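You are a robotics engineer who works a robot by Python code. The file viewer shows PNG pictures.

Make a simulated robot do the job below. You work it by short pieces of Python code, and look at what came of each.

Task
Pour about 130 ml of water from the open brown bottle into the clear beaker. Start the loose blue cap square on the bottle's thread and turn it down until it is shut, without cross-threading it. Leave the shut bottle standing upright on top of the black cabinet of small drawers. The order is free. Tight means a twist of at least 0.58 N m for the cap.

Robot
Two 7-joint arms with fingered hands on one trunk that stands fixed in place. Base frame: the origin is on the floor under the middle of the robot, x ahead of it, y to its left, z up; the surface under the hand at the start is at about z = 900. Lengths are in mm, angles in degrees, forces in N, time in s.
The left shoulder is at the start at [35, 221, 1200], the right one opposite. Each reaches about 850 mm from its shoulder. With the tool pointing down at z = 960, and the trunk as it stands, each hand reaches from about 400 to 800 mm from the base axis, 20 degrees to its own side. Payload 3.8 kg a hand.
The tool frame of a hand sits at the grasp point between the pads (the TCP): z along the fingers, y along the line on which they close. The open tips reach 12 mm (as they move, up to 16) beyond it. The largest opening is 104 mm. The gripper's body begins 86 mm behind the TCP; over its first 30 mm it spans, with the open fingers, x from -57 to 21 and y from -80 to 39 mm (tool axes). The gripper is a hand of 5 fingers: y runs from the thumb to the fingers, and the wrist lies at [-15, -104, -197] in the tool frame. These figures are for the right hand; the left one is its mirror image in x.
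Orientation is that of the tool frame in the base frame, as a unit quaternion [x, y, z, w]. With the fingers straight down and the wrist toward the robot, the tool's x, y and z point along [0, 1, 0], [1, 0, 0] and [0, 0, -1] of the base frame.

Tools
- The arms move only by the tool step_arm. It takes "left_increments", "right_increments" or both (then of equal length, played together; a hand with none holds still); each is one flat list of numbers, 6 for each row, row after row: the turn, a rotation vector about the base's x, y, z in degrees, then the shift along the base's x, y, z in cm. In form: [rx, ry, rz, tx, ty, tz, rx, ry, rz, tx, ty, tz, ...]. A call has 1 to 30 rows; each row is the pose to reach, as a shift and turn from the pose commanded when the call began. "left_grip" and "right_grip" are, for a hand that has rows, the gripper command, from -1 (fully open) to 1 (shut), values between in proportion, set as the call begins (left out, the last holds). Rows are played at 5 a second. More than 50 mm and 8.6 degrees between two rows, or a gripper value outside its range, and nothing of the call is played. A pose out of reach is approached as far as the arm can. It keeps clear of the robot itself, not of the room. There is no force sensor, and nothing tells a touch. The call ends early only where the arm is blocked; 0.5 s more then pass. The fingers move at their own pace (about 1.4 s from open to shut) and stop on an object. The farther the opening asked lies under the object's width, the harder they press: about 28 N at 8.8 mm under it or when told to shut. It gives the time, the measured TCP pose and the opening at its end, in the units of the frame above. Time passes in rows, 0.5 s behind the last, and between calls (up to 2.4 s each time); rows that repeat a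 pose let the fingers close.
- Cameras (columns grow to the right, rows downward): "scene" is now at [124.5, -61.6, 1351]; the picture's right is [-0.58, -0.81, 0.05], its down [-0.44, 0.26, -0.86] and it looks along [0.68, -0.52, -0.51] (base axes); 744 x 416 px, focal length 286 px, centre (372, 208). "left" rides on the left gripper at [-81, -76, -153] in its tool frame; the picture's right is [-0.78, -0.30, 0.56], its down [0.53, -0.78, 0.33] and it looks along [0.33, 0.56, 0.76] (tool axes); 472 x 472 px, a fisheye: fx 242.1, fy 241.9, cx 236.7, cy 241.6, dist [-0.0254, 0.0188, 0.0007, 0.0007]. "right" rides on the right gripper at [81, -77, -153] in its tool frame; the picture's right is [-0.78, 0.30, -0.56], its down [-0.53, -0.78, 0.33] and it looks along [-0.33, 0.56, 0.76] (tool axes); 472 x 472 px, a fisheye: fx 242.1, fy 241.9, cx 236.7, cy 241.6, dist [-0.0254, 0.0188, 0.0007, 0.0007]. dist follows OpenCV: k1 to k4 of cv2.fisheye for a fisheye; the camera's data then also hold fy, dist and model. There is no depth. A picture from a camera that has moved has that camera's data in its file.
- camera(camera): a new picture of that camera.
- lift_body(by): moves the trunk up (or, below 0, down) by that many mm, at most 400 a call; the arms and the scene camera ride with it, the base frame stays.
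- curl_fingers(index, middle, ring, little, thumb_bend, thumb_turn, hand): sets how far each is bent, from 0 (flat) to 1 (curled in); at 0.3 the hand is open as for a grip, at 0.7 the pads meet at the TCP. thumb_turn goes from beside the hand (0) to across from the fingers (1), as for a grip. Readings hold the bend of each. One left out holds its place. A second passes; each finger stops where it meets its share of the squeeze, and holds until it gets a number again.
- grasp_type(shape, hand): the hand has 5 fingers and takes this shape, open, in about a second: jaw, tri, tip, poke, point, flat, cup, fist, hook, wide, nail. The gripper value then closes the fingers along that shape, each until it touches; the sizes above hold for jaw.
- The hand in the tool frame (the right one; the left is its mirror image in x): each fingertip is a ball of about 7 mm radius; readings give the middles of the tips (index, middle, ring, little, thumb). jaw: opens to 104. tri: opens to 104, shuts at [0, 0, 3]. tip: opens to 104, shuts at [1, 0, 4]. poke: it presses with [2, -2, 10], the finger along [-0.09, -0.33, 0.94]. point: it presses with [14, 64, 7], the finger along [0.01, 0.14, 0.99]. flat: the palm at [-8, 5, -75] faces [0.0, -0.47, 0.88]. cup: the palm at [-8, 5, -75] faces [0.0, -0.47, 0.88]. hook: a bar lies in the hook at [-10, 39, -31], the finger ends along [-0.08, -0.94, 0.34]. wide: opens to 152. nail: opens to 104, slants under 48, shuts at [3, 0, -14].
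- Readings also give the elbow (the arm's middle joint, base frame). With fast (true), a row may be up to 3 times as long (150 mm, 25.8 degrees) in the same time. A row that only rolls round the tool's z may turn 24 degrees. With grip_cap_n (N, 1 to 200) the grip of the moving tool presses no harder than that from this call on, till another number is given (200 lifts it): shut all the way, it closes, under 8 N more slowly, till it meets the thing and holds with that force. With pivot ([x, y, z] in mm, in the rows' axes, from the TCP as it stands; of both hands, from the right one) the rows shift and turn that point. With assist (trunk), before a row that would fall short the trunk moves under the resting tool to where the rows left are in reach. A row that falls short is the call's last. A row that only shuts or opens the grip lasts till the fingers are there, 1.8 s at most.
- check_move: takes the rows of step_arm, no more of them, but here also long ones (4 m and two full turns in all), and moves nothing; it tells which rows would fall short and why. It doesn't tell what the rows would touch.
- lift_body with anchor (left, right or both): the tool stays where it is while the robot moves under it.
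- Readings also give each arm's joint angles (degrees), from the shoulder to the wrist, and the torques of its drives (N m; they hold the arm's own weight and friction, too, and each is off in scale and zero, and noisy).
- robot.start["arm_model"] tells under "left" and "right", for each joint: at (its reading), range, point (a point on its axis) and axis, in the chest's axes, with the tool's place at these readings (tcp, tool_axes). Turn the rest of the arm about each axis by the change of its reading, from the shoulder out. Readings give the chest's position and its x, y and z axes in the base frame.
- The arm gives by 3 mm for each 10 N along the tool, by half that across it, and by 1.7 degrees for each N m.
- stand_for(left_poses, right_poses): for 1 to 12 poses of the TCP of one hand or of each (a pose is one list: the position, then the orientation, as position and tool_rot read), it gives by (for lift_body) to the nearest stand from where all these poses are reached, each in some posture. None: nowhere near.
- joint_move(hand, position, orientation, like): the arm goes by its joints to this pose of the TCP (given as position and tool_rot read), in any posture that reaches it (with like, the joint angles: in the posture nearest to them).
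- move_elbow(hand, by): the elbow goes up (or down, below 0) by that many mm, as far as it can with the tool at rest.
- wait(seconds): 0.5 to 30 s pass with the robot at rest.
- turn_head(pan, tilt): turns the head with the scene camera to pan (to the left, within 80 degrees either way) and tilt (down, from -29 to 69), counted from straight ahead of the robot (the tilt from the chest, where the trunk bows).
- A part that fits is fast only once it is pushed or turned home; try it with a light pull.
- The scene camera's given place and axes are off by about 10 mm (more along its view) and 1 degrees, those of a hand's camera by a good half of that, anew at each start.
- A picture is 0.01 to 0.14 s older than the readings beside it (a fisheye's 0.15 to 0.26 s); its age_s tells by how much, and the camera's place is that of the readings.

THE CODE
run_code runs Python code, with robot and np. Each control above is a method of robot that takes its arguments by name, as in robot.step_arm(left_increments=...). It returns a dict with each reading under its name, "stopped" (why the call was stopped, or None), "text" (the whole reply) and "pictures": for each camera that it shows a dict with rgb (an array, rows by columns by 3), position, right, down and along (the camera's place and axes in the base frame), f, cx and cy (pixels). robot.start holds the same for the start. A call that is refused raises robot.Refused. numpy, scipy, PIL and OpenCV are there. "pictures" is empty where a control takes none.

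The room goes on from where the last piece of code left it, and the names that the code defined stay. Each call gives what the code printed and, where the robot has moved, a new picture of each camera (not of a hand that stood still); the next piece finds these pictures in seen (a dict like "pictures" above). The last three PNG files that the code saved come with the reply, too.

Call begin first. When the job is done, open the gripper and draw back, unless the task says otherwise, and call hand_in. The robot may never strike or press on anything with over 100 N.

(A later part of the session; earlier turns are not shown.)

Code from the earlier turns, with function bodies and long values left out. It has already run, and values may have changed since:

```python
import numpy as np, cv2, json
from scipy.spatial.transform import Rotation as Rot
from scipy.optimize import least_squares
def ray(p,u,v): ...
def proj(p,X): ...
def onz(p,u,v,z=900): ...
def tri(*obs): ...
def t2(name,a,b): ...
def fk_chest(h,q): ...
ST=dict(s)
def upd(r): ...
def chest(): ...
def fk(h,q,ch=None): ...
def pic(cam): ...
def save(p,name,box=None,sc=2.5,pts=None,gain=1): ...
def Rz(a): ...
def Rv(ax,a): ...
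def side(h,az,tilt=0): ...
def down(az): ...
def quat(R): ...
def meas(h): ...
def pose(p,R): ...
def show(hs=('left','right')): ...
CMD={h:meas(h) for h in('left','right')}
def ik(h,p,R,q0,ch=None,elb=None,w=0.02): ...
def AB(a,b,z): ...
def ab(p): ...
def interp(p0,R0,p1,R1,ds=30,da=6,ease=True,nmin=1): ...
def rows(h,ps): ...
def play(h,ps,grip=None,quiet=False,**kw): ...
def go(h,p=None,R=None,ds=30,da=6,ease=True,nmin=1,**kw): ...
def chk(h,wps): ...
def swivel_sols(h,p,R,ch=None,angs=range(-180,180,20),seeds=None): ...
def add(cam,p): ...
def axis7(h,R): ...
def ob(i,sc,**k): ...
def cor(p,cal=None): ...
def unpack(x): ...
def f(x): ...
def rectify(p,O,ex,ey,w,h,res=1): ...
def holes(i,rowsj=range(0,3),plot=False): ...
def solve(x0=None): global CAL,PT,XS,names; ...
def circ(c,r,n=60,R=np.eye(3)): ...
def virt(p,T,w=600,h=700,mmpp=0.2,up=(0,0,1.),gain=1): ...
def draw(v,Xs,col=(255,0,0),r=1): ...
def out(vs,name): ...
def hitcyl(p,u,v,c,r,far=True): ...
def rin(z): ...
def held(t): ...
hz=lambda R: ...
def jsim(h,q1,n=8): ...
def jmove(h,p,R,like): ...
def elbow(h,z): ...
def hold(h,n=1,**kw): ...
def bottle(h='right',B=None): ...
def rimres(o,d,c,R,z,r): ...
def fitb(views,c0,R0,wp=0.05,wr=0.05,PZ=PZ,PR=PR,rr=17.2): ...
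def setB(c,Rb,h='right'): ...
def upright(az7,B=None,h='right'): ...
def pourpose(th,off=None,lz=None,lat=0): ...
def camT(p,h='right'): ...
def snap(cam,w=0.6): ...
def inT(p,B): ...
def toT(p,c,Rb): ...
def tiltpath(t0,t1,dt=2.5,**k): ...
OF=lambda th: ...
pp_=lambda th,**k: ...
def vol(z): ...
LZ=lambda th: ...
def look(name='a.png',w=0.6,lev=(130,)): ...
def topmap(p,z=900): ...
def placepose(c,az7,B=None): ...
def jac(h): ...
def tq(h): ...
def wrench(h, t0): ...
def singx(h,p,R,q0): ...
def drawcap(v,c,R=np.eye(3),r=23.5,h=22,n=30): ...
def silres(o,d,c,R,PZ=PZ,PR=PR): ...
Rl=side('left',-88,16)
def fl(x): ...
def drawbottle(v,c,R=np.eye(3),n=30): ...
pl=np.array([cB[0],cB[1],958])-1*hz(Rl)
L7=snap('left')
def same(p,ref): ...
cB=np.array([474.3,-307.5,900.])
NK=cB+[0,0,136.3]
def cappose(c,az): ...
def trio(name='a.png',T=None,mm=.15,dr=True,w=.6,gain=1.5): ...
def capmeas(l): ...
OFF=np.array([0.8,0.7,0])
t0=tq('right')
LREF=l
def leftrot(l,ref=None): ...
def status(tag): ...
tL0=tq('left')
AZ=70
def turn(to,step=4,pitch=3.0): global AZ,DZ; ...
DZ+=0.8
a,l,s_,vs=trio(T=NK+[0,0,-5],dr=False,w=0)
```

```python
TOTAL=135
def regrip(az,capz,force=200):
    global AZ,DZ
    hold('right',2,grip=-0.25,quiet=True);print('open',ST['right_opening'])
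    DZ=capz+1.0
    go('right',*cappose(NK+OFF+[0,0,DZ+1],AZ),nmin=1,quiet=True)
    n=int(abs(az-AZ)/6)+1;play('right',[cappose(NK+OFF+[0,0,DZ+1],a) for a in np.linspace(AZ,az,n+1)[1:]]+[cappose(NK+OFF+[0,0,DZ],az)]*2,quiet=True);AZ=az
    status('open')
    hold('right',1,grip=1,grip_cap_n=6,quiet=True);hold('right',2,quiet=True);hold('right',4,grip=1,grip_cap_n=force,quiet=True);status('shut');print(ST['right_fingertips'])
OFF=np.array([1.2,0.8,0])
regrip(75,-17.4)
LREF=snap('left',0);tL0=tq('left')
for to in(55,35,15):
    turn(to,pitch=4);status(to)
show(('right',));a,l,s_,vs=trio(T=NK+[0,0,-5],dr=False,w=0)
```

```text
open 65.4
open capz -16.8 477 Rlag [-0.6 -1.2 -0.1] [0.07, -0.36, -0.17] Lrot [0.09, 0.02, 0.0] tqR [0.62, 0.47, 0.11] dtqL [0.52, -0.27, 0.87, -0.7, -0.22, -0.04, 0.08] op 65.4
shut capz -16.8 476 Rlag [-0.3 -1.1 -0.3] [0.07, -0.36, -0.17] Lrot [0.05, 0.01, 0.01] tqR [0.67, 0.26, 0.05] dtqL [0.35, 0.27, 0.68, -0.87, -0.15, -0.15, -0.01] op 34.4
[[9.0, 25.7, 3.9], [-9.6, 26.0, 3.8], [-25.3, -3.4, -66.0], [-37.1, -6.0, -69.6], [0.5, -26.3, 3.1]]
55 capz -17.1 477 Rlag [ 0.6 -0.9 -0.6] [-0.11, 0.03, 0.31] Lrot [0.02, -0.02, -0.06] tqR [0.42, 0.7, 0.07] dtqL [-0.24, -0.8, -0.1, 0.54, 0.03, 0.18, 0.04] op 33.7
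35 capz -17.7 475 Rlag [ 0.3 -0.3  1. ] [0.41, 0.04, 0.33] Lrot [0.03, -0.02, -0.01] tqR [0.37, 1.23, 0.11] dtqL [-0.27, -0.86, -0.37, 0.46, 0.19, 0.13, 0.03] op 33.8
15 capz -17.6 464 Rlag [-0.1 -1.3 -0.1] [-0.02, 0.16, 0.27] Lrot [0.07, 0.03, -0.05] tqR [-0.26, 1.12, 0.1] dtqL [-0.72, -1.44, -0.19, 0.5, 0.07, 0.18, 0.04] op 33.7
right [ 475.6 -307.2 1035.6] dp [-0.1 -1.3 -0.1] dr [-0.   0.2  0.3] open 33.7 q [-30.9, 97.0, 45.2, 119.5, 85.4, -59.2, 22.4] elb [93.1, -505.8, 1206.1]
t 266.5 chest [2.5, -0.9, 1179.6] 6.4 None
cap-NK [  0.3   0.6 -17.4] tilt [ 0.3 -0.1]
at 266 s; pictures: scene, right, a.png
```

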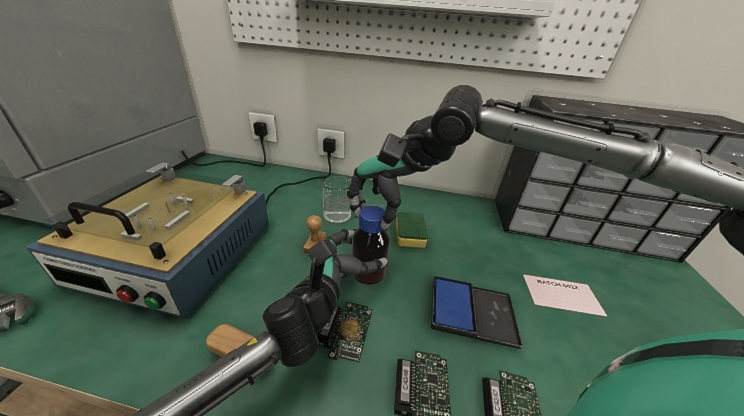

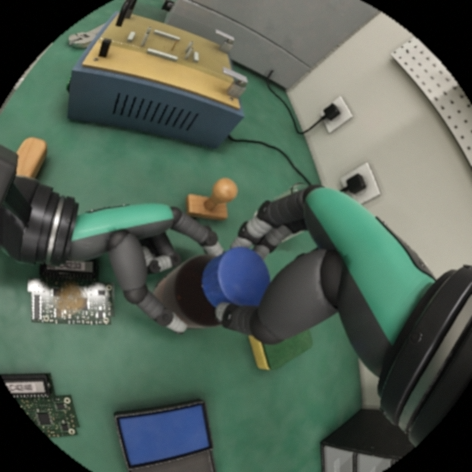

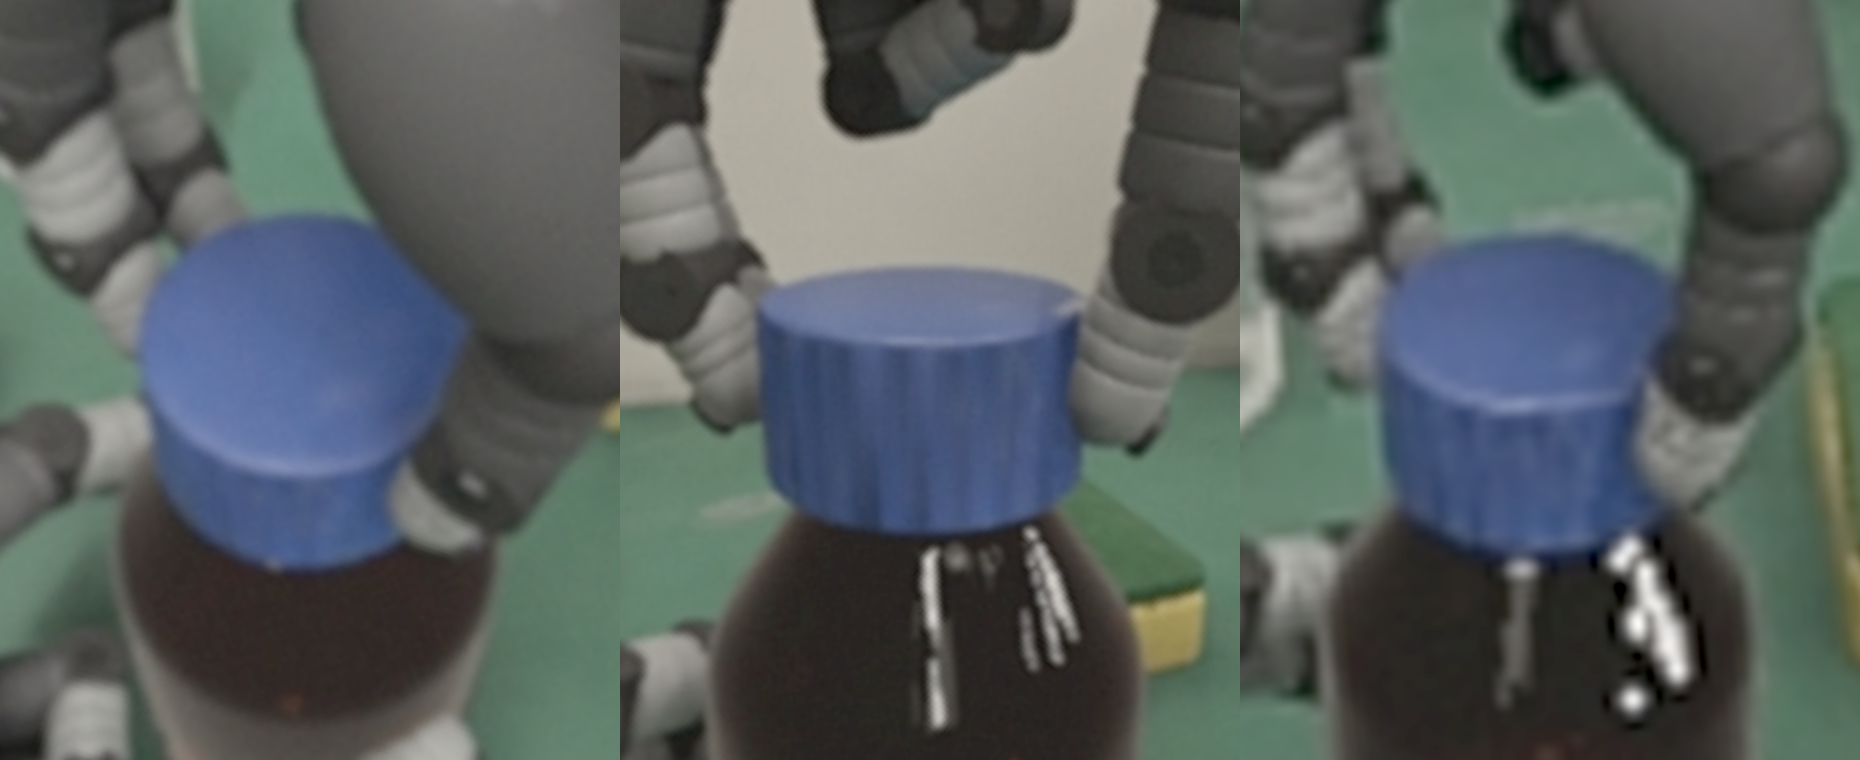

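```python
def status(tag):
    l=snap('left',.5);m=capmeas(l);p,R=meas('right');e=Rot.from_matrix(R@CMD['right'][1].T).as_rotvec()*57.3;lr=leftrot(l)
    print(tag,'capz %.1f'%m[0],'Rlag',p-CMD['right'][0],np.round(e,2).tolist(),'Lrot',lr,'tqR',ST['right_joint torques'][4:],'dtqL',np.round(tq('left')-tL0,2).tolist(),'op',ST['right_opening']);return e[2],lr[2],l
OFF=np.array([0.8,0.8,0])
for to in(0,-15,-30,-45,-60,-72):
    turn(to,pitch=4);e,lr,l=status(to)
    if e>0.8 or lr<-0.35: break
show(('right',));a,l,s_,vs=trio(T=NK+[0,0,-5],dr=False,w=0)
```

```text
0 capz -17.8 Rlag [-0.  -1.  -0.2] [-0.16, -0.16, 0.24] Lrot [0.02, -0.01, -0.04] tqR [-0.44, 0.8, 0.1] dtqL [-0.43, -1.2, -0.48, 1.18, 0.1, 0.27, 0.08] op 33.4
-15 capz -17.9 Rlag [-0.3 -1.5 -0.1] [0.09, 0.07, 0.3] Lrot [-0.03, 0.02, -0.06] tqR [-0.81, 0.56, 0.12] dtqL [-0.19, -0.73, -0.55, 0.8, 0.13, 0.18, 0.04] op 33.4
-30 capz -18.0 Rlag [ 0.5  0.4 -0.5] [0.2, 0.11, 0.41] Lrot [-0.03, 0.04, -0.09] tqR [-0.86, 0.28, 0.11] dtqL [-0.77, -0.47, -0.21, 0.19, 0.09, 0.08, 0.0] op 33.4
-45 capz -17.9 Rlag [ 0.6  0.7 -0.6] [0.0, 0.0, 0.28] Lrot [-0.04, 0.08, -0.06] tqR [-0.76, 0.04, 0.09] dtqL [-1.24, -1.35, -0.65, 0.72, 0.1, 0.19, 0.01] op 33.4
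-60 capz -18.1 Rlag [ 0.8  0.8 -0.4] [0.08, 0.14, 0.27] Lrot [-0.03, -0.05, -0.07] tqR [-0.99, -0.18, 0.18] dtqL [-1.16, -0.48, -0.79, 1.23, 0.19, 0.17, 0.05] op 33.4
-72 capz -18.3 Rlag [ 0.1  0.9 -0.5] [0.13, -0.1, 0.3] Lrot [-0.0, -0.07, -0.06] tqR [-0.8, -0.12, 0.13] dtqL [-0.8, -1.61, -0.84, 1.23, 0.27, 0.17, 0.06] op 33.4
right [ 476.  -306.  1034.2] dp [ 0.1  0.9 -0.5] dr [ 0.1 -0.1  0.3] open 33.4 q [-40.5, 127.8, 49.0, 113.4, 80.3, -96.6, 123.0] elb [198.0, -438.4, 1296.1]
t 276.4 chest [1.1, -0.7, 1180.8] 6.3 None
cap-NK [  0.    1.9 -18.7] tilt [-0.1 -0.3]
at 276 s; pictures: scene, right, a.png
```

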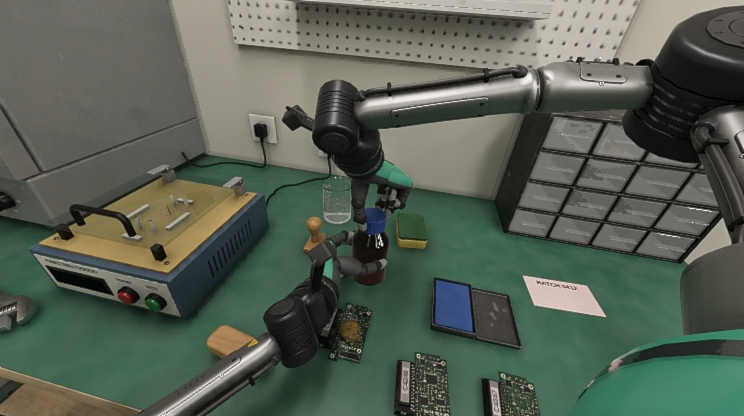

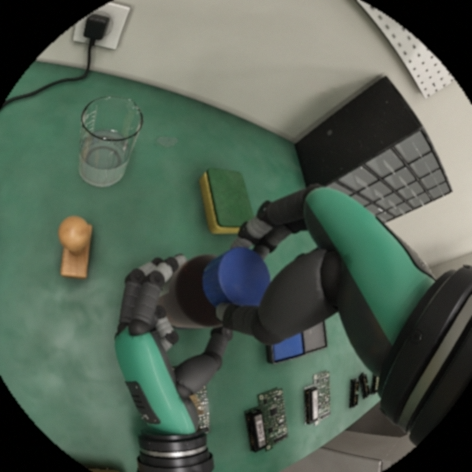

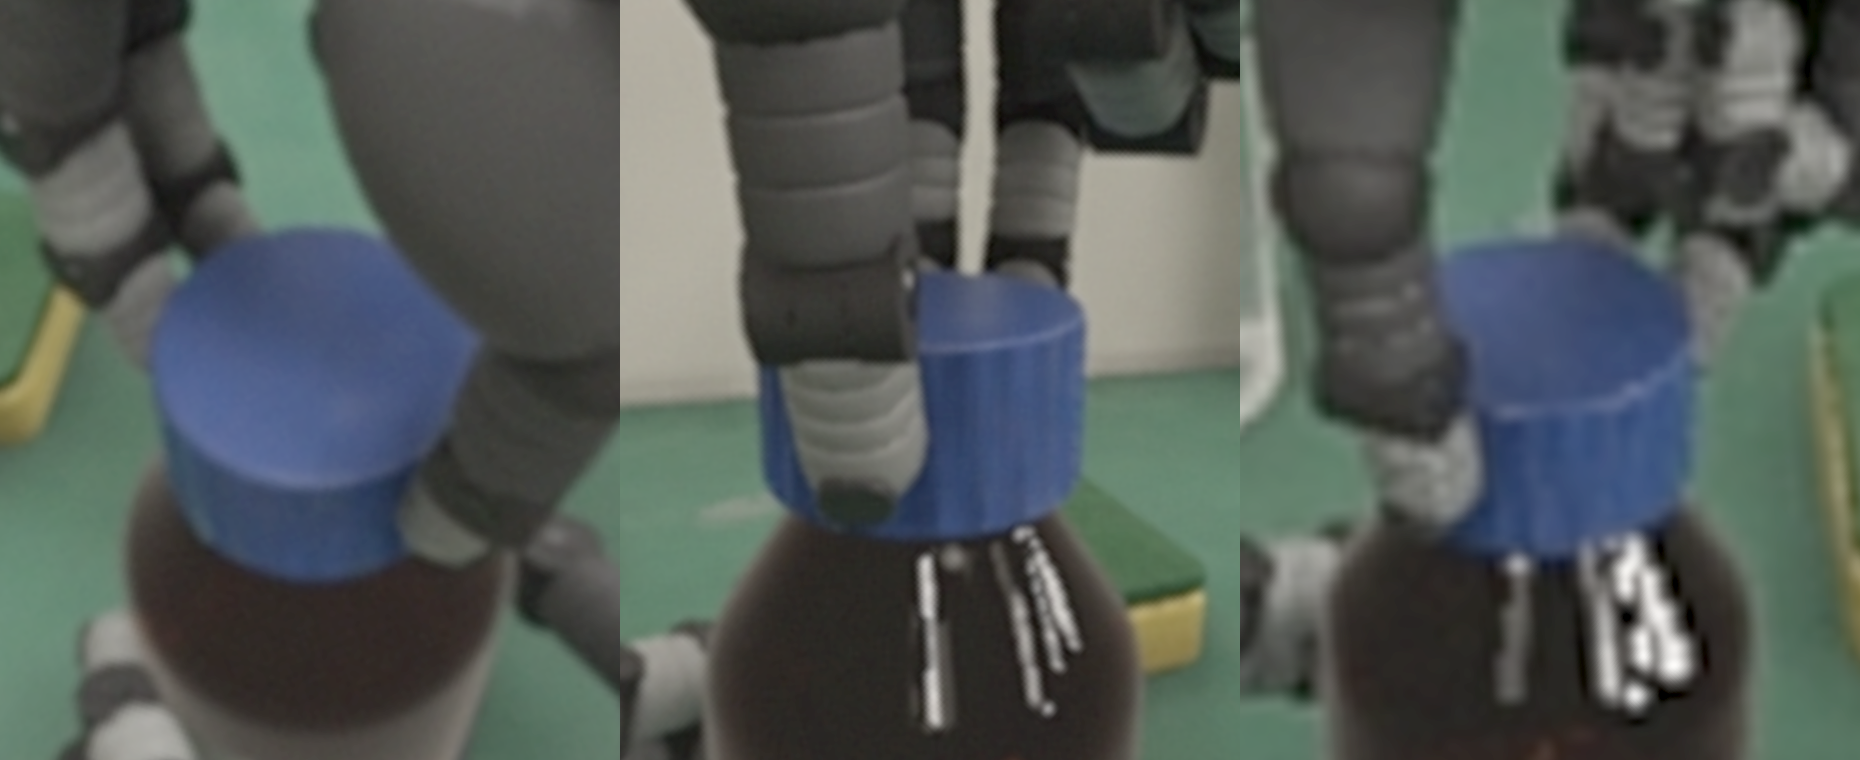

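```python
TOTAL=282;OFF=np.array([0.2,0.3,0])
regrip(75,-19.0)
LREF=snap('left',0);tL0=tq('left')
for to in np.arange(60,-73,-12):
    turn(to,pitch=3.3);e,lr,l=status(to)
    if e>0.8 or lr<-0.35: break
show(('right',));a,l,s_,vs=trio(T=NK+[0,0,-5],dr=False,w=0)
```

```text
open 64.1
open capz -18.9 Rlag [ 0.3 -1.   0.1] [-0.14, -0.21, 0.18] Lrot [-0.0, -0.04, -0.03] tqR [0.65, 0.4, 0.09] dtqL [-0.63, -0.05, -0.27, 0.56, 0.11, 0.08, 0.02] op 64.1
shut capz -18.9 Rlag [ 0.5 -0.9  0.1] [-0.14, -0.21, 0.18] Lrot [-0.0, -0.03, -0.05] tqR [0.44, 0.32, 0.09] dtqL [-0.37, 0.34, -0.26, 0.22, 0.04, 0.01, 0.04] op 34.0
[[8.4, 25.5, 4.3], [-8.1, 25.7, 5.2], [-24.9, -3.5, -66.3], [-37.5, -6.2, -70.2], [0.3, -26.7, 2.5]]
60 capz -19.0 Rlag [ 0.4 -0.7 -0. ] [0.08, -0.14, 0.34] Lrot [0.01, -0.01, -0.04] tqR [0.38, 0.52, 0.08] dtqL [-0.44, -0.53, 0.15, 0.29, 0.05, 0.06, 0.03] op 33.3
48 capz -19.1 Rlag [ 0.4  0.3 -0.4] [0.04, 0.11, 0.27] Lrot [0.04, -0.01, -0.08] tqR [0.39, 0.3, 0.05] dtqL [-0.35, -0.83, 0.05, -0.27, -0.01, -0.06, 0.07] op 33.2
36 capz -19.2 Rlag [ 1.4  0.4 -0.4] [0.21, 0.15, 0.25] Lrot [0.01, -0.01, -0.04] tqR [-0.01, 0.95, 0.03] dtqL [0.45, -0.4, 0.11, 0.08, 0.13, 0.07, 0.02] op 34.1
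24 capz -19.3 Rlag [ 1.5  0.4 -0.5] [0.1, -0.06, 0.24] Lrot [0.01, 0.01, -0.06] tqR [-0.3, 0.79, 0.03] dtqL [-0.38, -1.02, -0.07, 0.09, 0.0, 0.01, 0.01] op 33.9
12 capz -19.3 Rlag [ 1.2  0.1 -0.5] [0.18, -0.14, 0.34] Lrot [-0.0, -0.02, -0.03] tqR [-0.58, 0.49, 0.05] dtqL [-0.07, 0.08, -0.04, 0.58, -0.08, 0.0, 0.07] op 33.8
0 capz -19.9 Rlag [ 1.4  0.4 -0.5] [0.16, 0.0, 0.32] Lrot [-0.05, 0.04, -0.06] tqR [-0.82, 0.61, 0.04] dtqL [-0.47, 0.08, -0.19, -0.3, -0.03, -0.07, 0.0] op 33.8
-12 capz -20.1 Rlag [ 0.5 -0.7 -0. ] [0.07, -0.09, 0.23] Lrot [-0.05, 0.04, -0.04] tqR [-0.79, 0.18, 0.01] dtqL [-0.06, -0.12, -0.05, -0.41, 0.02, -0.04, 0.0] op 33.6
-24 capz -19.7 Rlag [ 0.2 -0.9  0.1] [0.22, -0.13, 0.17] Lrot [0.0, -0.0, -0.08] tqR [-0.68, 0.09, 0.04] dtqL [-0.19, -0.32, 0.07, -0.04, 0.09, 0.12, 0.03] op 33.9
-36 capz -19.5 Rlag [ 0.1 -0.7 -0. ] [-0.1, -0.05, 0.16] Lrot [-0.03, -0.02, -0.04] tqR [-0.9, -0.11, 0.08] dtqL [0.2, -0.77, -0.04, 0.34, 0.09, -0.01, 0.0] op 33.7
-48 capz -19.4 Rlag [ 0.3  0.4 -0.5] [-0.11, -0.04, 0.2] Lrot [-0.01, 0.0, -0.06] tqR [-0.79, -0.15, 0.06] dtqL [-0.55, -0.62, 0.27, 0.67, -0.04, -0.01, 0.0] op 33.4
-60 capz -19.6 Rlag [ 0.4  0.2 -0.4] [0.06, -0.22, 0.49] Lrot [-0.03, -0.06, -0.2] tqR [-0.66, -0.89, 0.1] dtqL [-0.27, 0.28, 0.34, -0.2, 0.13, -0.15, 0.04] op 32.6
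-72 capz -20.1 Rlag [ 1.3  1.9 -0.1] [-0.1, -0.13, 0.87] Lrot [-0.01, 0.06, -0.62] tqR [-0.73, -1.16, 0.35] dtqL [0.1, 0.73, -0.02, -1.19, 0.1, -0.33, 0.03] op 31.6
right [ 476.6 -305.5 1033.3] dp [ 1.3  1.9 -0.1] dr [-0.1 -0.1  0.9] open 31.6 q [-39.7, 127.8, 48.3, 113.7, 80.3, -96.2, 122.7] elb [196.1, -440.4, 1296.5]
t 307.6 chest [2.0, 0.5, 1179.1] 6.4 None
cap-NK [  0.9   1.6 -20.1] tilt [-0.2 -0.1]
at 308 s; pictures: scene, a.png
```

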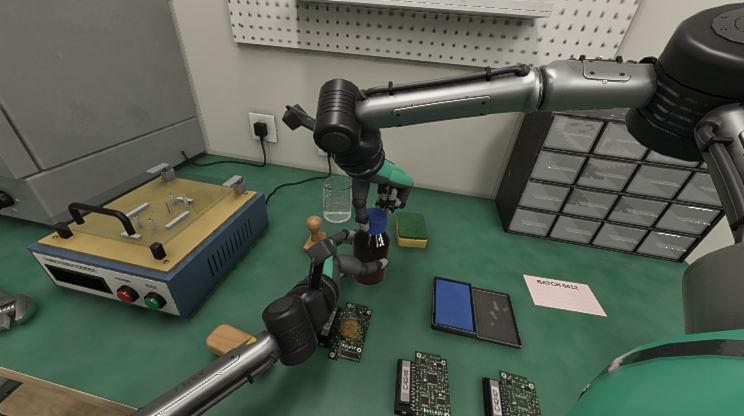

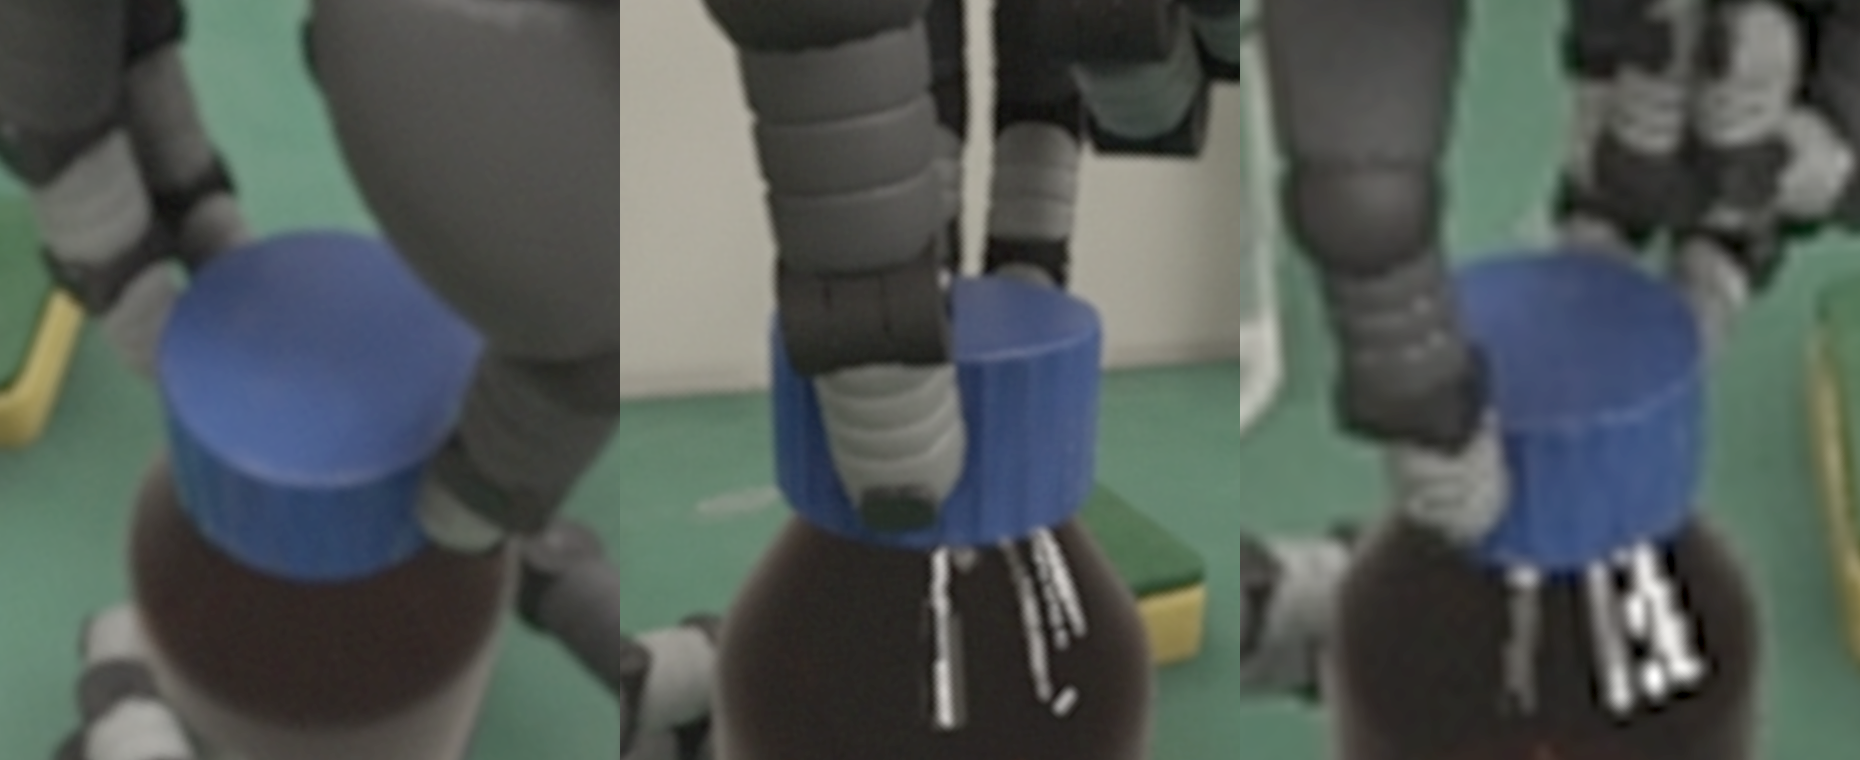

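```python
OFF=np.array([0.5,0.6,0])
regrip(45,-20.3)
LREF=snap('left',0.5);tL0=tq('left');tR0=tq('right');RREF=snap('right',0);pics=[LREF]
for to in np.arange(40,-11,-5):
    turn(to,step=2.5,pitch=1);e,lr,l=status(to);pics.append(l)
    print('    wrenchL',np.round(wrench('left',tL0),2).tolist(),'R',np.round(wrench('right',tR0),2).tolist())
    if lr<-1.3: break
show();a,l,s_,vs=trio(T=NK+[0,0,-5],dr=False,w=0)
out([virt(cor(same(p,L7)),NK+[0,0,-35],600,800,.17,gain=1.7) for p in(pics[0],pics[len(pics)//2],pics[-1])],'b.png')
```

```text
open 66.6
open capz -20.6 Rlag [-0.4  0.6 -0.9] [-0.11, 0.04, 0.08] Lrot [-0.03, 0.04, 0.02] tqR [0.29, 0.76, 0.06] dtqL [-0.4, -0.16, -0.09, -0.06, 0.07, -0.03, -0.01] op 66.6
shut capz -20.7 Rlag [-0.1  0.8 -1.1] [0.0, 0.0, -0.03] Lrot [-0.02, 0.05, 0.02] tqR [0.27, 0.54, 0.06] dtqL [-0.19, -0.06, -0.05, -0.06, 0.08, -0.13, 0.0] op 33.5
[[9.3, 25.0, 4.4], [-7.3, 25.2, 3.5], [-25.4, -4.0, -64.7], [-37.3, -5.0, -70.1], [-0.6, -28.0, 3.2]]
40 capz -20.2 Rlag [ 1.   1.8 -0. ] [-0.05, -0.1, 0.46] Lrot [0.04, 0.01, -0.14] tqR [-0.35, 0.8, 0.05] dtqL [0.48, 0.08, 0.01, 0.71, 0.19, 0.16, -0.03] op 32.9
    wrenchL [-1.17, 2.86, 2.76, 0.83, 0.53, -0.52] R [4.63, -1.4, -2.12, -0.0, 0.3, -0.02]
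35 capz -20.2 Rlag [ 1.   2.3 -0.1] [0.26, -0.0, 0.74] Lrot [0.05, -0.01, -0.48] tqR [-0.46, 0.94, 0.22] dtqL [0.35, -0.07, -0.15, 0.92, 0.25, 0.11, -0.05] op 32.6
    wrenchL [-2.07, 3.14, 3.11, 1.0, 0.61, -0.38] R [2.85, -2.62, -2.11, 0.31, -0.28, -0.31]
30 capz -20.5 Rlag [ 0.7  1.5 -0.9] [0.07, 0.36, 1.18] Lrot [-0.0, 0.05, -0.82] tqR [-0.67, 0.92, 0.37] dtqL [0.33, -0.18, 0.18, 0.79, 0.05, -0.02, -0.02] op 32.1
    wrenchL [-2.09, 2.23, 2.36, 0.51, 0.25, 0.1] R [6.43, -0.41, -1.18, -0.41, 0.39, -0.61]
25 capz -20.7 Rlag [ 0.8  1.3 -0.9] [-0.06, -0.1, 1.4] Lrot [-0.01, 0.09, -1.1] tqR [-0.8, 0.99, 0.49] dtqL [0.17, -0.27, -0.16, 0.59, 0.11, -0.14, -0.01] op 32.4
    wrenchL [-1.89, 1.25, 1.99, 0.72, 0.33, 0.17] R [6.92, -0.11, -1.0, -0.46, 0.27, -0.83]
20 capz -21.0 Rlag [ 0.2  1.5 -0.9] [0.25, -0.04, 1.44] Lrot [-0.02, -0.01, -1.36] tqR [-0.83, 0.72, 0.58] dtqL [-0.02, -0.14, 0.23, 0.24, 0.06, -0.29, 0.02] op 32.2
    wrenchL [-1.4, 0.46, 0.99, 0.2, 0.1, 0.53] R [4.0, -0.97, -1.41, -0.37, -0.23, -1.06]
left [ 473.8 -306.5  959.1] dp [-0.4 -0.2  1.1] dr [ 0.1 -0.1 -1.5] open 55.1 q [61.6, 2.5, -83.1, 84.8, -7.8, -31.4, 145.7] elb [285.3, 203.6, 1011.1]
right [ 475.2 -304.6 1032.5] dp [ 0.2  1.5 -0.9] dr [ 0.3 -0.   1.4] open 32.2 q [-27.6, 96.7, 41.3, 118.1, 90.5, -57.0, 13.1] elb [91.6, -507.4, 1206.1]
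t 326.2 chest [3.4, -0.9, 1178.6] 6.5 None
cap-NK [  0.5   2.6 -20.4] tilt [ 0.1 -0.3]
at 326 s; pictures: scene, right, a.png, b.png
```

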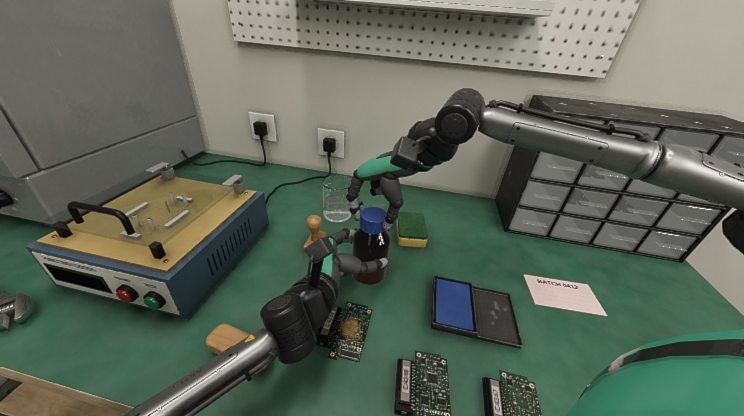

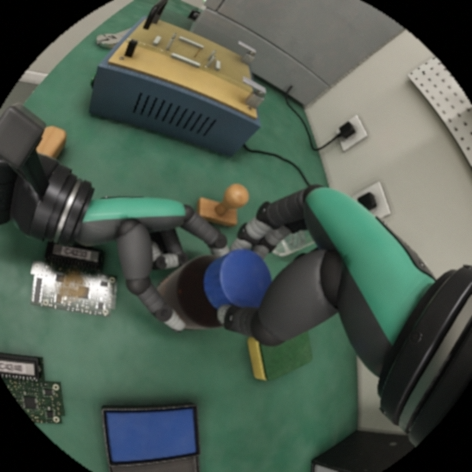

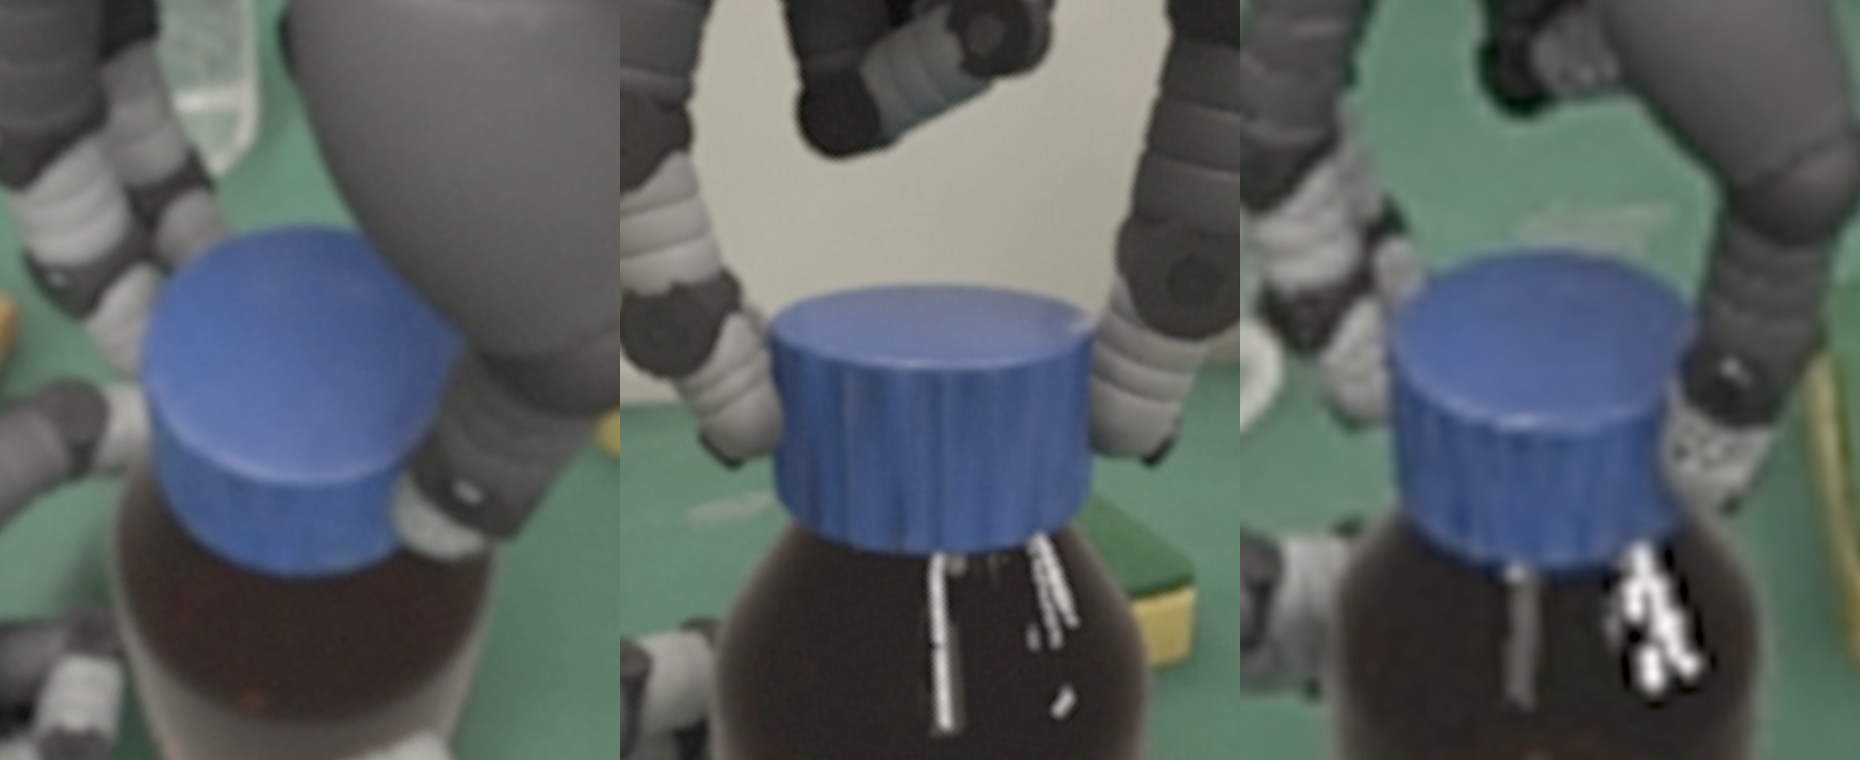

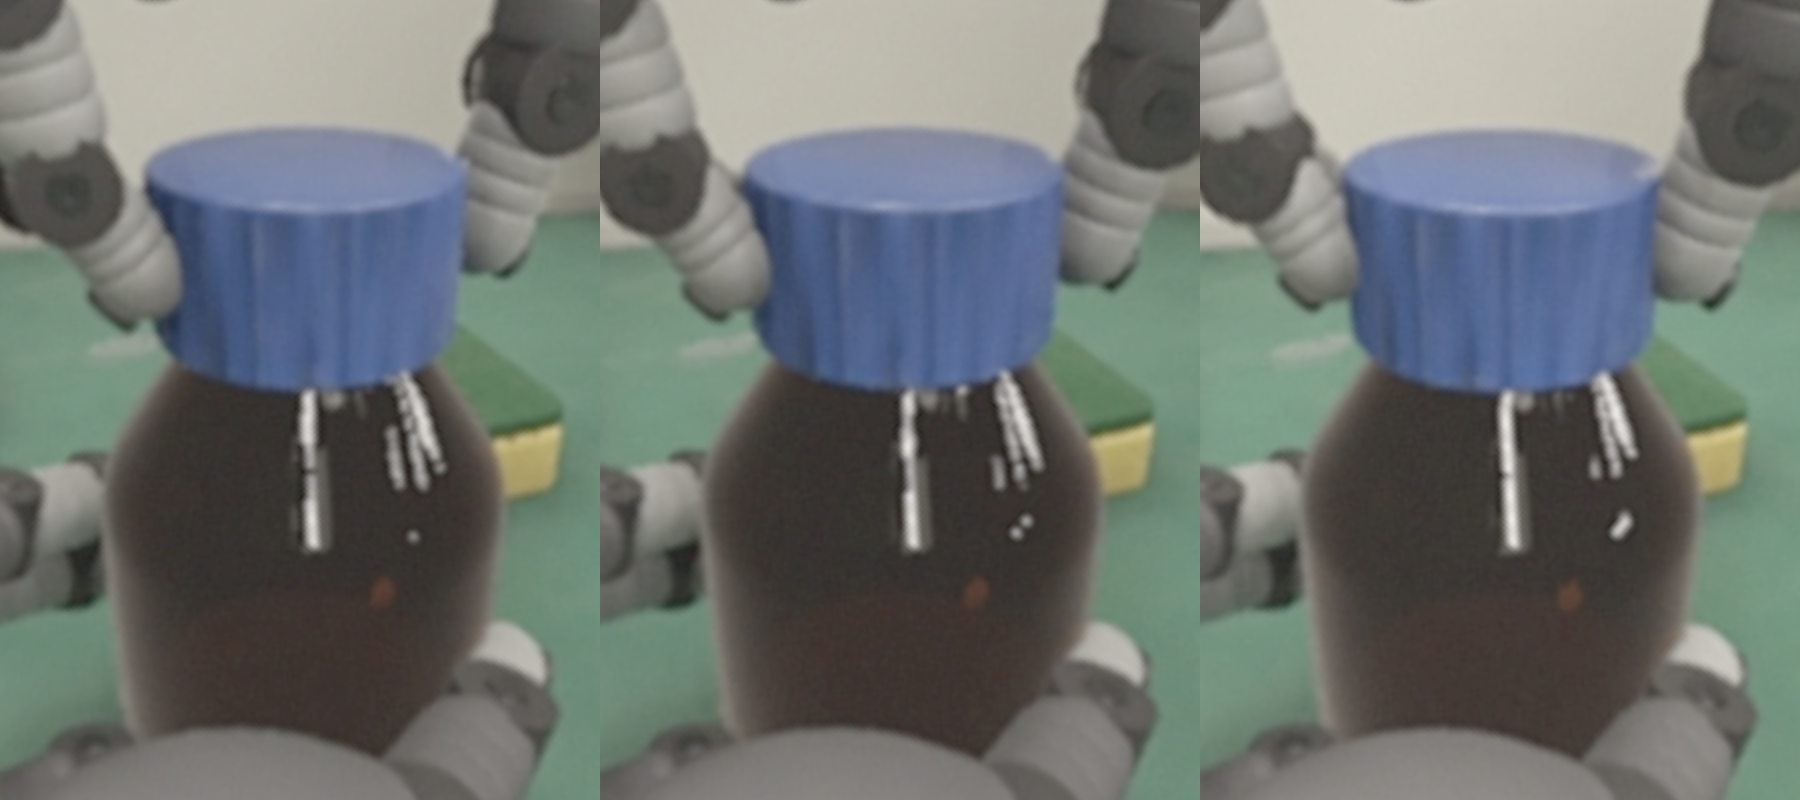

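```python
turn(17,step=1.5,pitch=0);status(17)
hold('right',3,grip=-0.3,quiet=True);status('open')
go('right',CMD['right'][0]+[0,0,70],ds=12)
l=snap('left');s_=snap('scene',0);print(capmeas(l))
vs=[drawbottle(virt(cor(p),cB+[0,0,85],700,900,.2,gain=1.5),cB) for p in(l,s_)]
for v in vs: drawcap(v,NK+[0,0,-20.7],r=23.7,h=25)
out(vs,'a.png')
```

```text
17 capz -20.5 Rlag [ 0.8  1.3 -0.8] [-0.02, 0.16, 1.71] Lrot [-0.03, 0.02, -1.45] tqR [-0.95, 0.61, 0.62] dtqL [-0.21, -0.15, 0.35, 0.31, -0.04, -0.28, 0.07] op 32.2
open capz -20.7 Rlag [ 1.7  0.8 -0.1] [-0.18, 0.14, 0.09] Lrot [-0.08, -0.01, -0.03] tqR [-0.18, 0.77, 0.06] dtqL [0.64, 0.72, 0.61, -0.48, 0.09, -0.16, -0.02] op 66.2
right [ 475.  -306.1 1104.4] dp [-0.  0.  1.] dr [-0.   0.2  0.1] open 66.2 q [-21.7, 101.1, 46.4, 115.1, 95.7, -66.1, 17.9] elb [96.1, -503.6, 1226.9]
t 332.1 chest [3.9, 0.1, 1175.3] 6.7 None
(np.float64(-21.177607661358707), np.int64(151), np.int64(477))
at 333 s; pictures: scene, right, a.png
```

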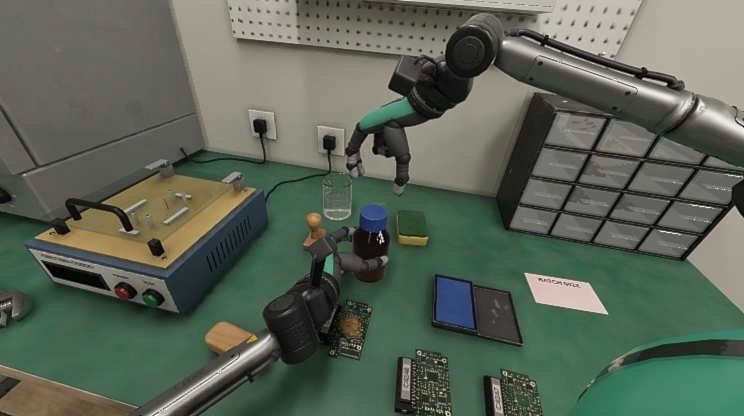

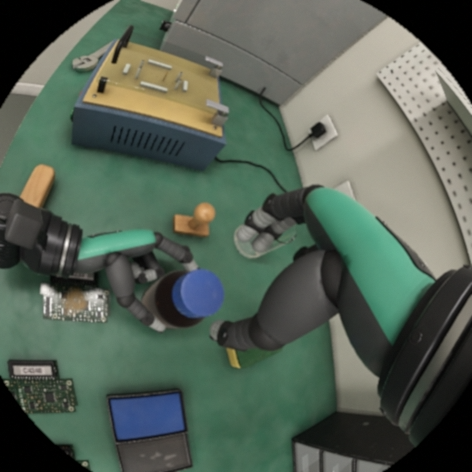

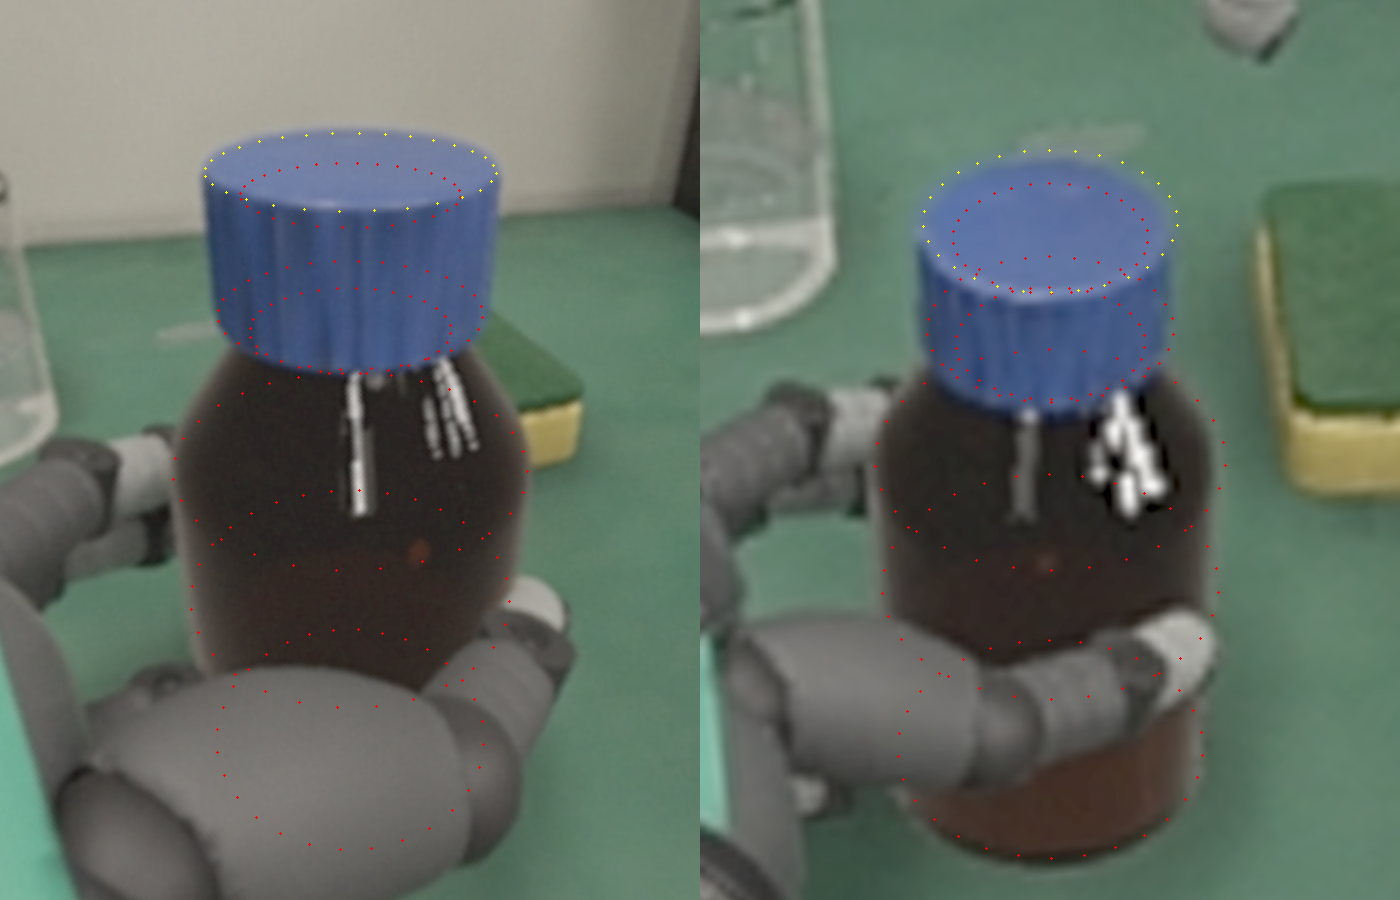

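```python
go('right',[470,-410,1120],down(45),ds=25,grip=-1)
hold('left',2,grip=1,grip_cap_n=4,quiet=True);hold('left',3,grip=-1,grip_cap_n=200)
go('left',pl-40*hz(Rl)+[0,0,8],ds=12,quiet=True)
go('left',pl-85*hz(Rl)+[0,0,45],ds=18,quiet=True)
go('left',[465,-130,1130],side('left',-85,25),ds=25)
go('left',[490,-20,1200],side('left',-65,25),ds=25)
a=snap('right');s_=snap('scene',0)
vs=[drawbottle(virt(cor(p),cB+[0,0,85],700,900,.2,gain=1.5),cB) for p in(a,s_)]
for v in vs: drawcap(v,NK+[0,0,-20.7],r=23.7,h=25)
out(vs,'a.png')
```

```text
right [ 469.8 -410.2 1120.9] dp [-0.2 -0.2  0.9] dr [ 0.3 -0.1 -0. ] open 99.1 q [-22.7, 98.7, 47.0, 90.7, 120.5, -77.1, -36.7] elb [92.1, -506.8, 1218.8]
t 334.2 chest [3.9, 0.1, 1175.3] 6.7 None
left [ 473.6 -305.9  959.6] dp [-0.6  0.4  1.6] dr [-0. -0. -0.] open 103.6 q [61.1, 2.3, -82.5, 85.9, -8.9, -33.7, 146.0] elb [285.7, 204.9, 1005.0]
t 337.0 chest [3.9, 0.2, 1175.3] 6.7 None
left [ 464.5 -128.7 1130.1] dp [-0.5  1.3  0.1] dr [-0.4 -0.2 -0.5] open 103.4 q [88.8, 35.7, -77.3, 123.0, 35.5, -49.7, 131.4] elb [293.7, 370.4, 1141.6]
t 341.6 chest [3.7, 0.3, 1175.6] 6.7 None
left [ 489.8  -20.4 1198.8] dp [-0.2 -0.4 -1.2] dr [-0.  -0.  -0.3] open 103.4 q [95.9, 47.1, -69.8, 130.8, 41.6, -68.4, 138.3] elb [263.8, 416.9, 1178.1]
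t 343.4 chest [4.6, 1.0, 1175.3] 6.6 None
at 344 s; pictures: scene, right, left, a.png
```

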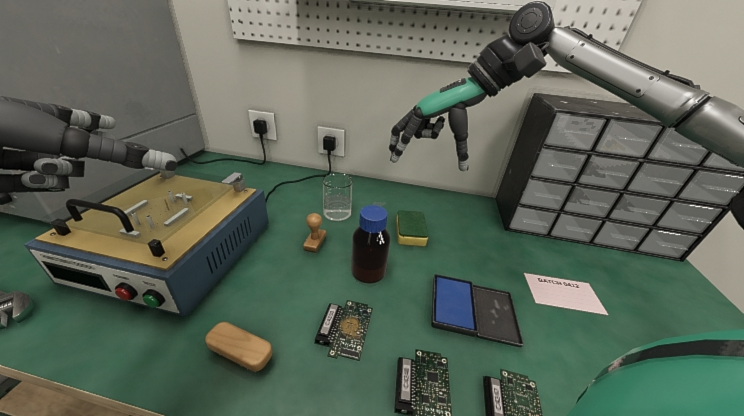

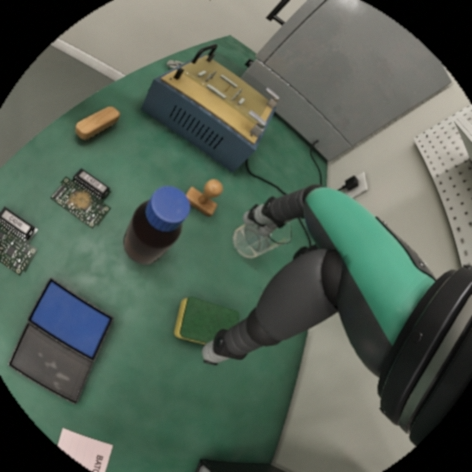

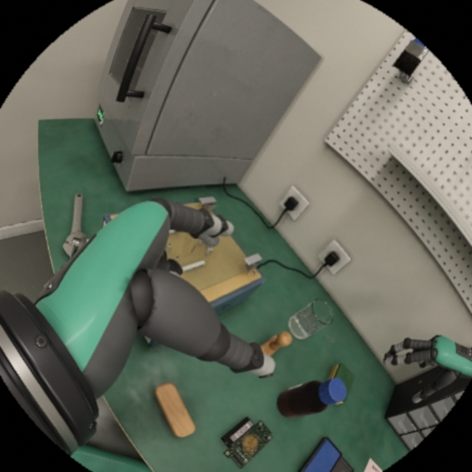

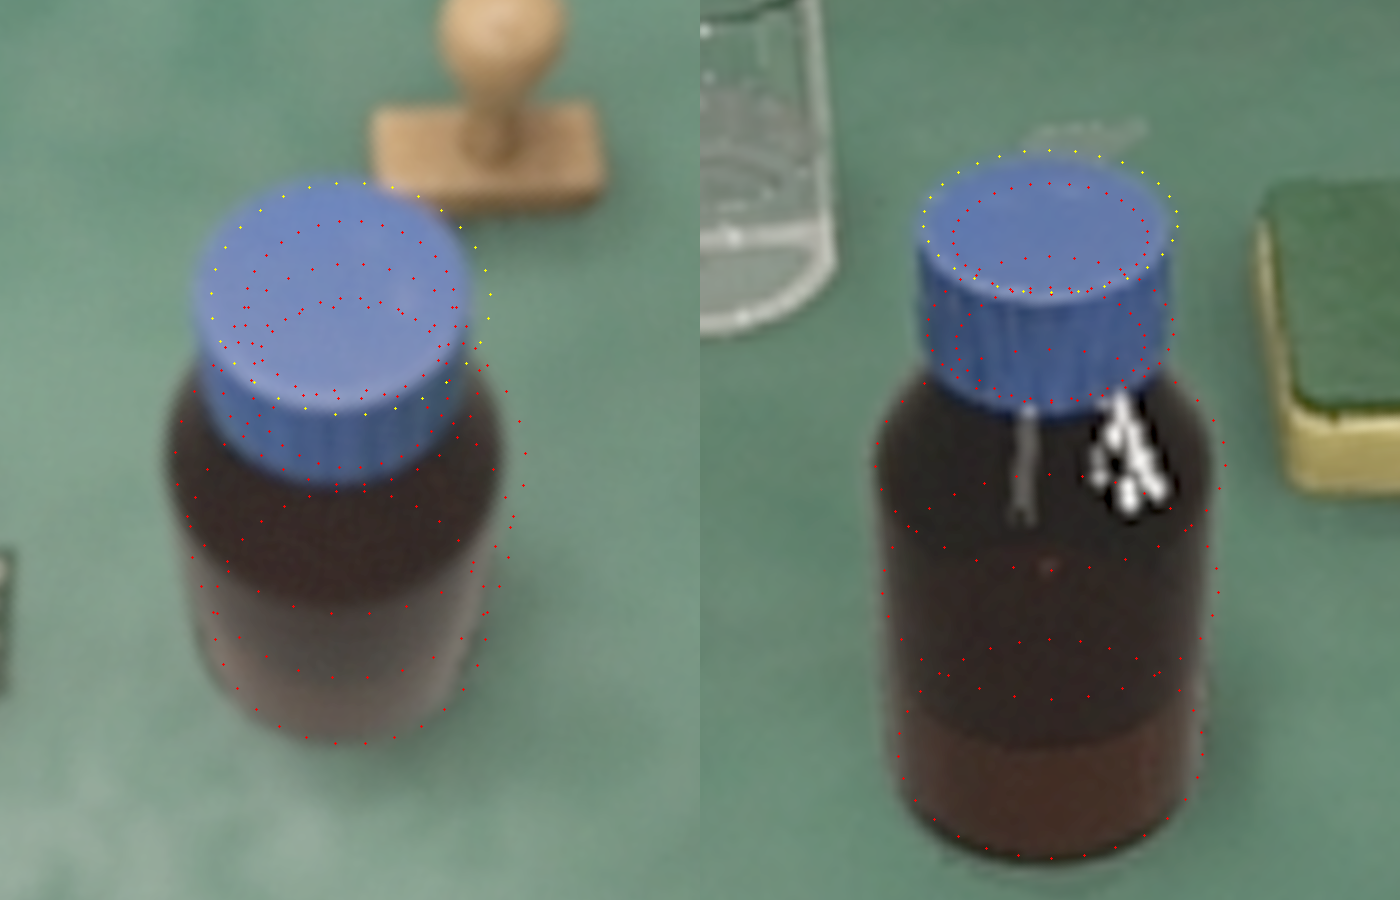

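```python
cB=np.array([473.2,-306,900.])
Rg=side('right',82,28);pg=cB+[0,0,68]+2*hz(Rg)
TG=AB(850,-280,1197);print(TG)
for az in(-15,-30,-45):
    R=side('right',az,28)
    for a_,q,e in swivel_sols('right',TG+[0,0,68],R,angs=[-90,-70,-50],seeds=[[60,70,-10,90,20,-80,140]]): print('cab',az,a_,q,e)
w1=(pg-85*hz(Rg)+[15,0,110],side('right',75,35));w2=(pg-80*hz(Rg)+[0,0,40],Rg)
for p,R in(w1,w2,(pg,Rg)): print('wr',p+R@[-15,-104,-197],'cam',p+R@[81,-77,-153])
chk('right',[w1,w2,(pg,Rg),(pg+[0,-20,100],Rg),([480,-450,1200],side('right',35,28)),([430,-580,1300],side('right',-15,28)),(TG+[0,0,100],side('right',-25,28)),(TG+[0,0,68],side('right',-25,28))])
```

```text
[ 403.1 -799.  1197. ]
cab -15 -50 [-25.3  78.7  75.5  81.   40.2 -67.5  96.2] [  35.1 -512.  1142.6]
cab -30 -90 [ 49.4 109.6 -30.1  83.3  47.2 -64.7 131.5] [   5.7 -500.  1250. ]
cab -30 -50 [  4.3  79.8  45.4  83.3  22.4 -79.  110.1] [  63.6 -511.1 1139.5]
cab -45 -90 [ 25.8 105.3  -6.3  79.6  38.2 -81.  141.4] [  47.6 -502.5 1250.4]
cab -45 -70 [ 17.6  91.9  16.8  79.6  23.3 -87.2 130.9] [  68.4 -511.6 1194.1]
cab -45 -50 [ 45.4  78.2   3.7  79.6   7.5 -90.4 119.3] [ 103.2 -506.2 1144.6]
wr [ 332.2 -525.5 1178.7] cam [ 381.9 -444.4 1232.1]
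wr [ 334.2 -548.  1087.2] cam [ 372.6 -468.6 1151.3]
wr [ 345.3 -468.8 1047.2] cam [ 383.7 -389.4 1111.3]
every row is in reach
right fingertips at the last pose, as now bent (base frame): [[385.0, -854.0, 1271.0], [378.0, -852.0, 1255.0], [352.0, -767.0, 1269.0], [342.0, -761.0, 1262.0], [430.0, -746.0, 1264.0]]
at 344 s; pictures: scene
```

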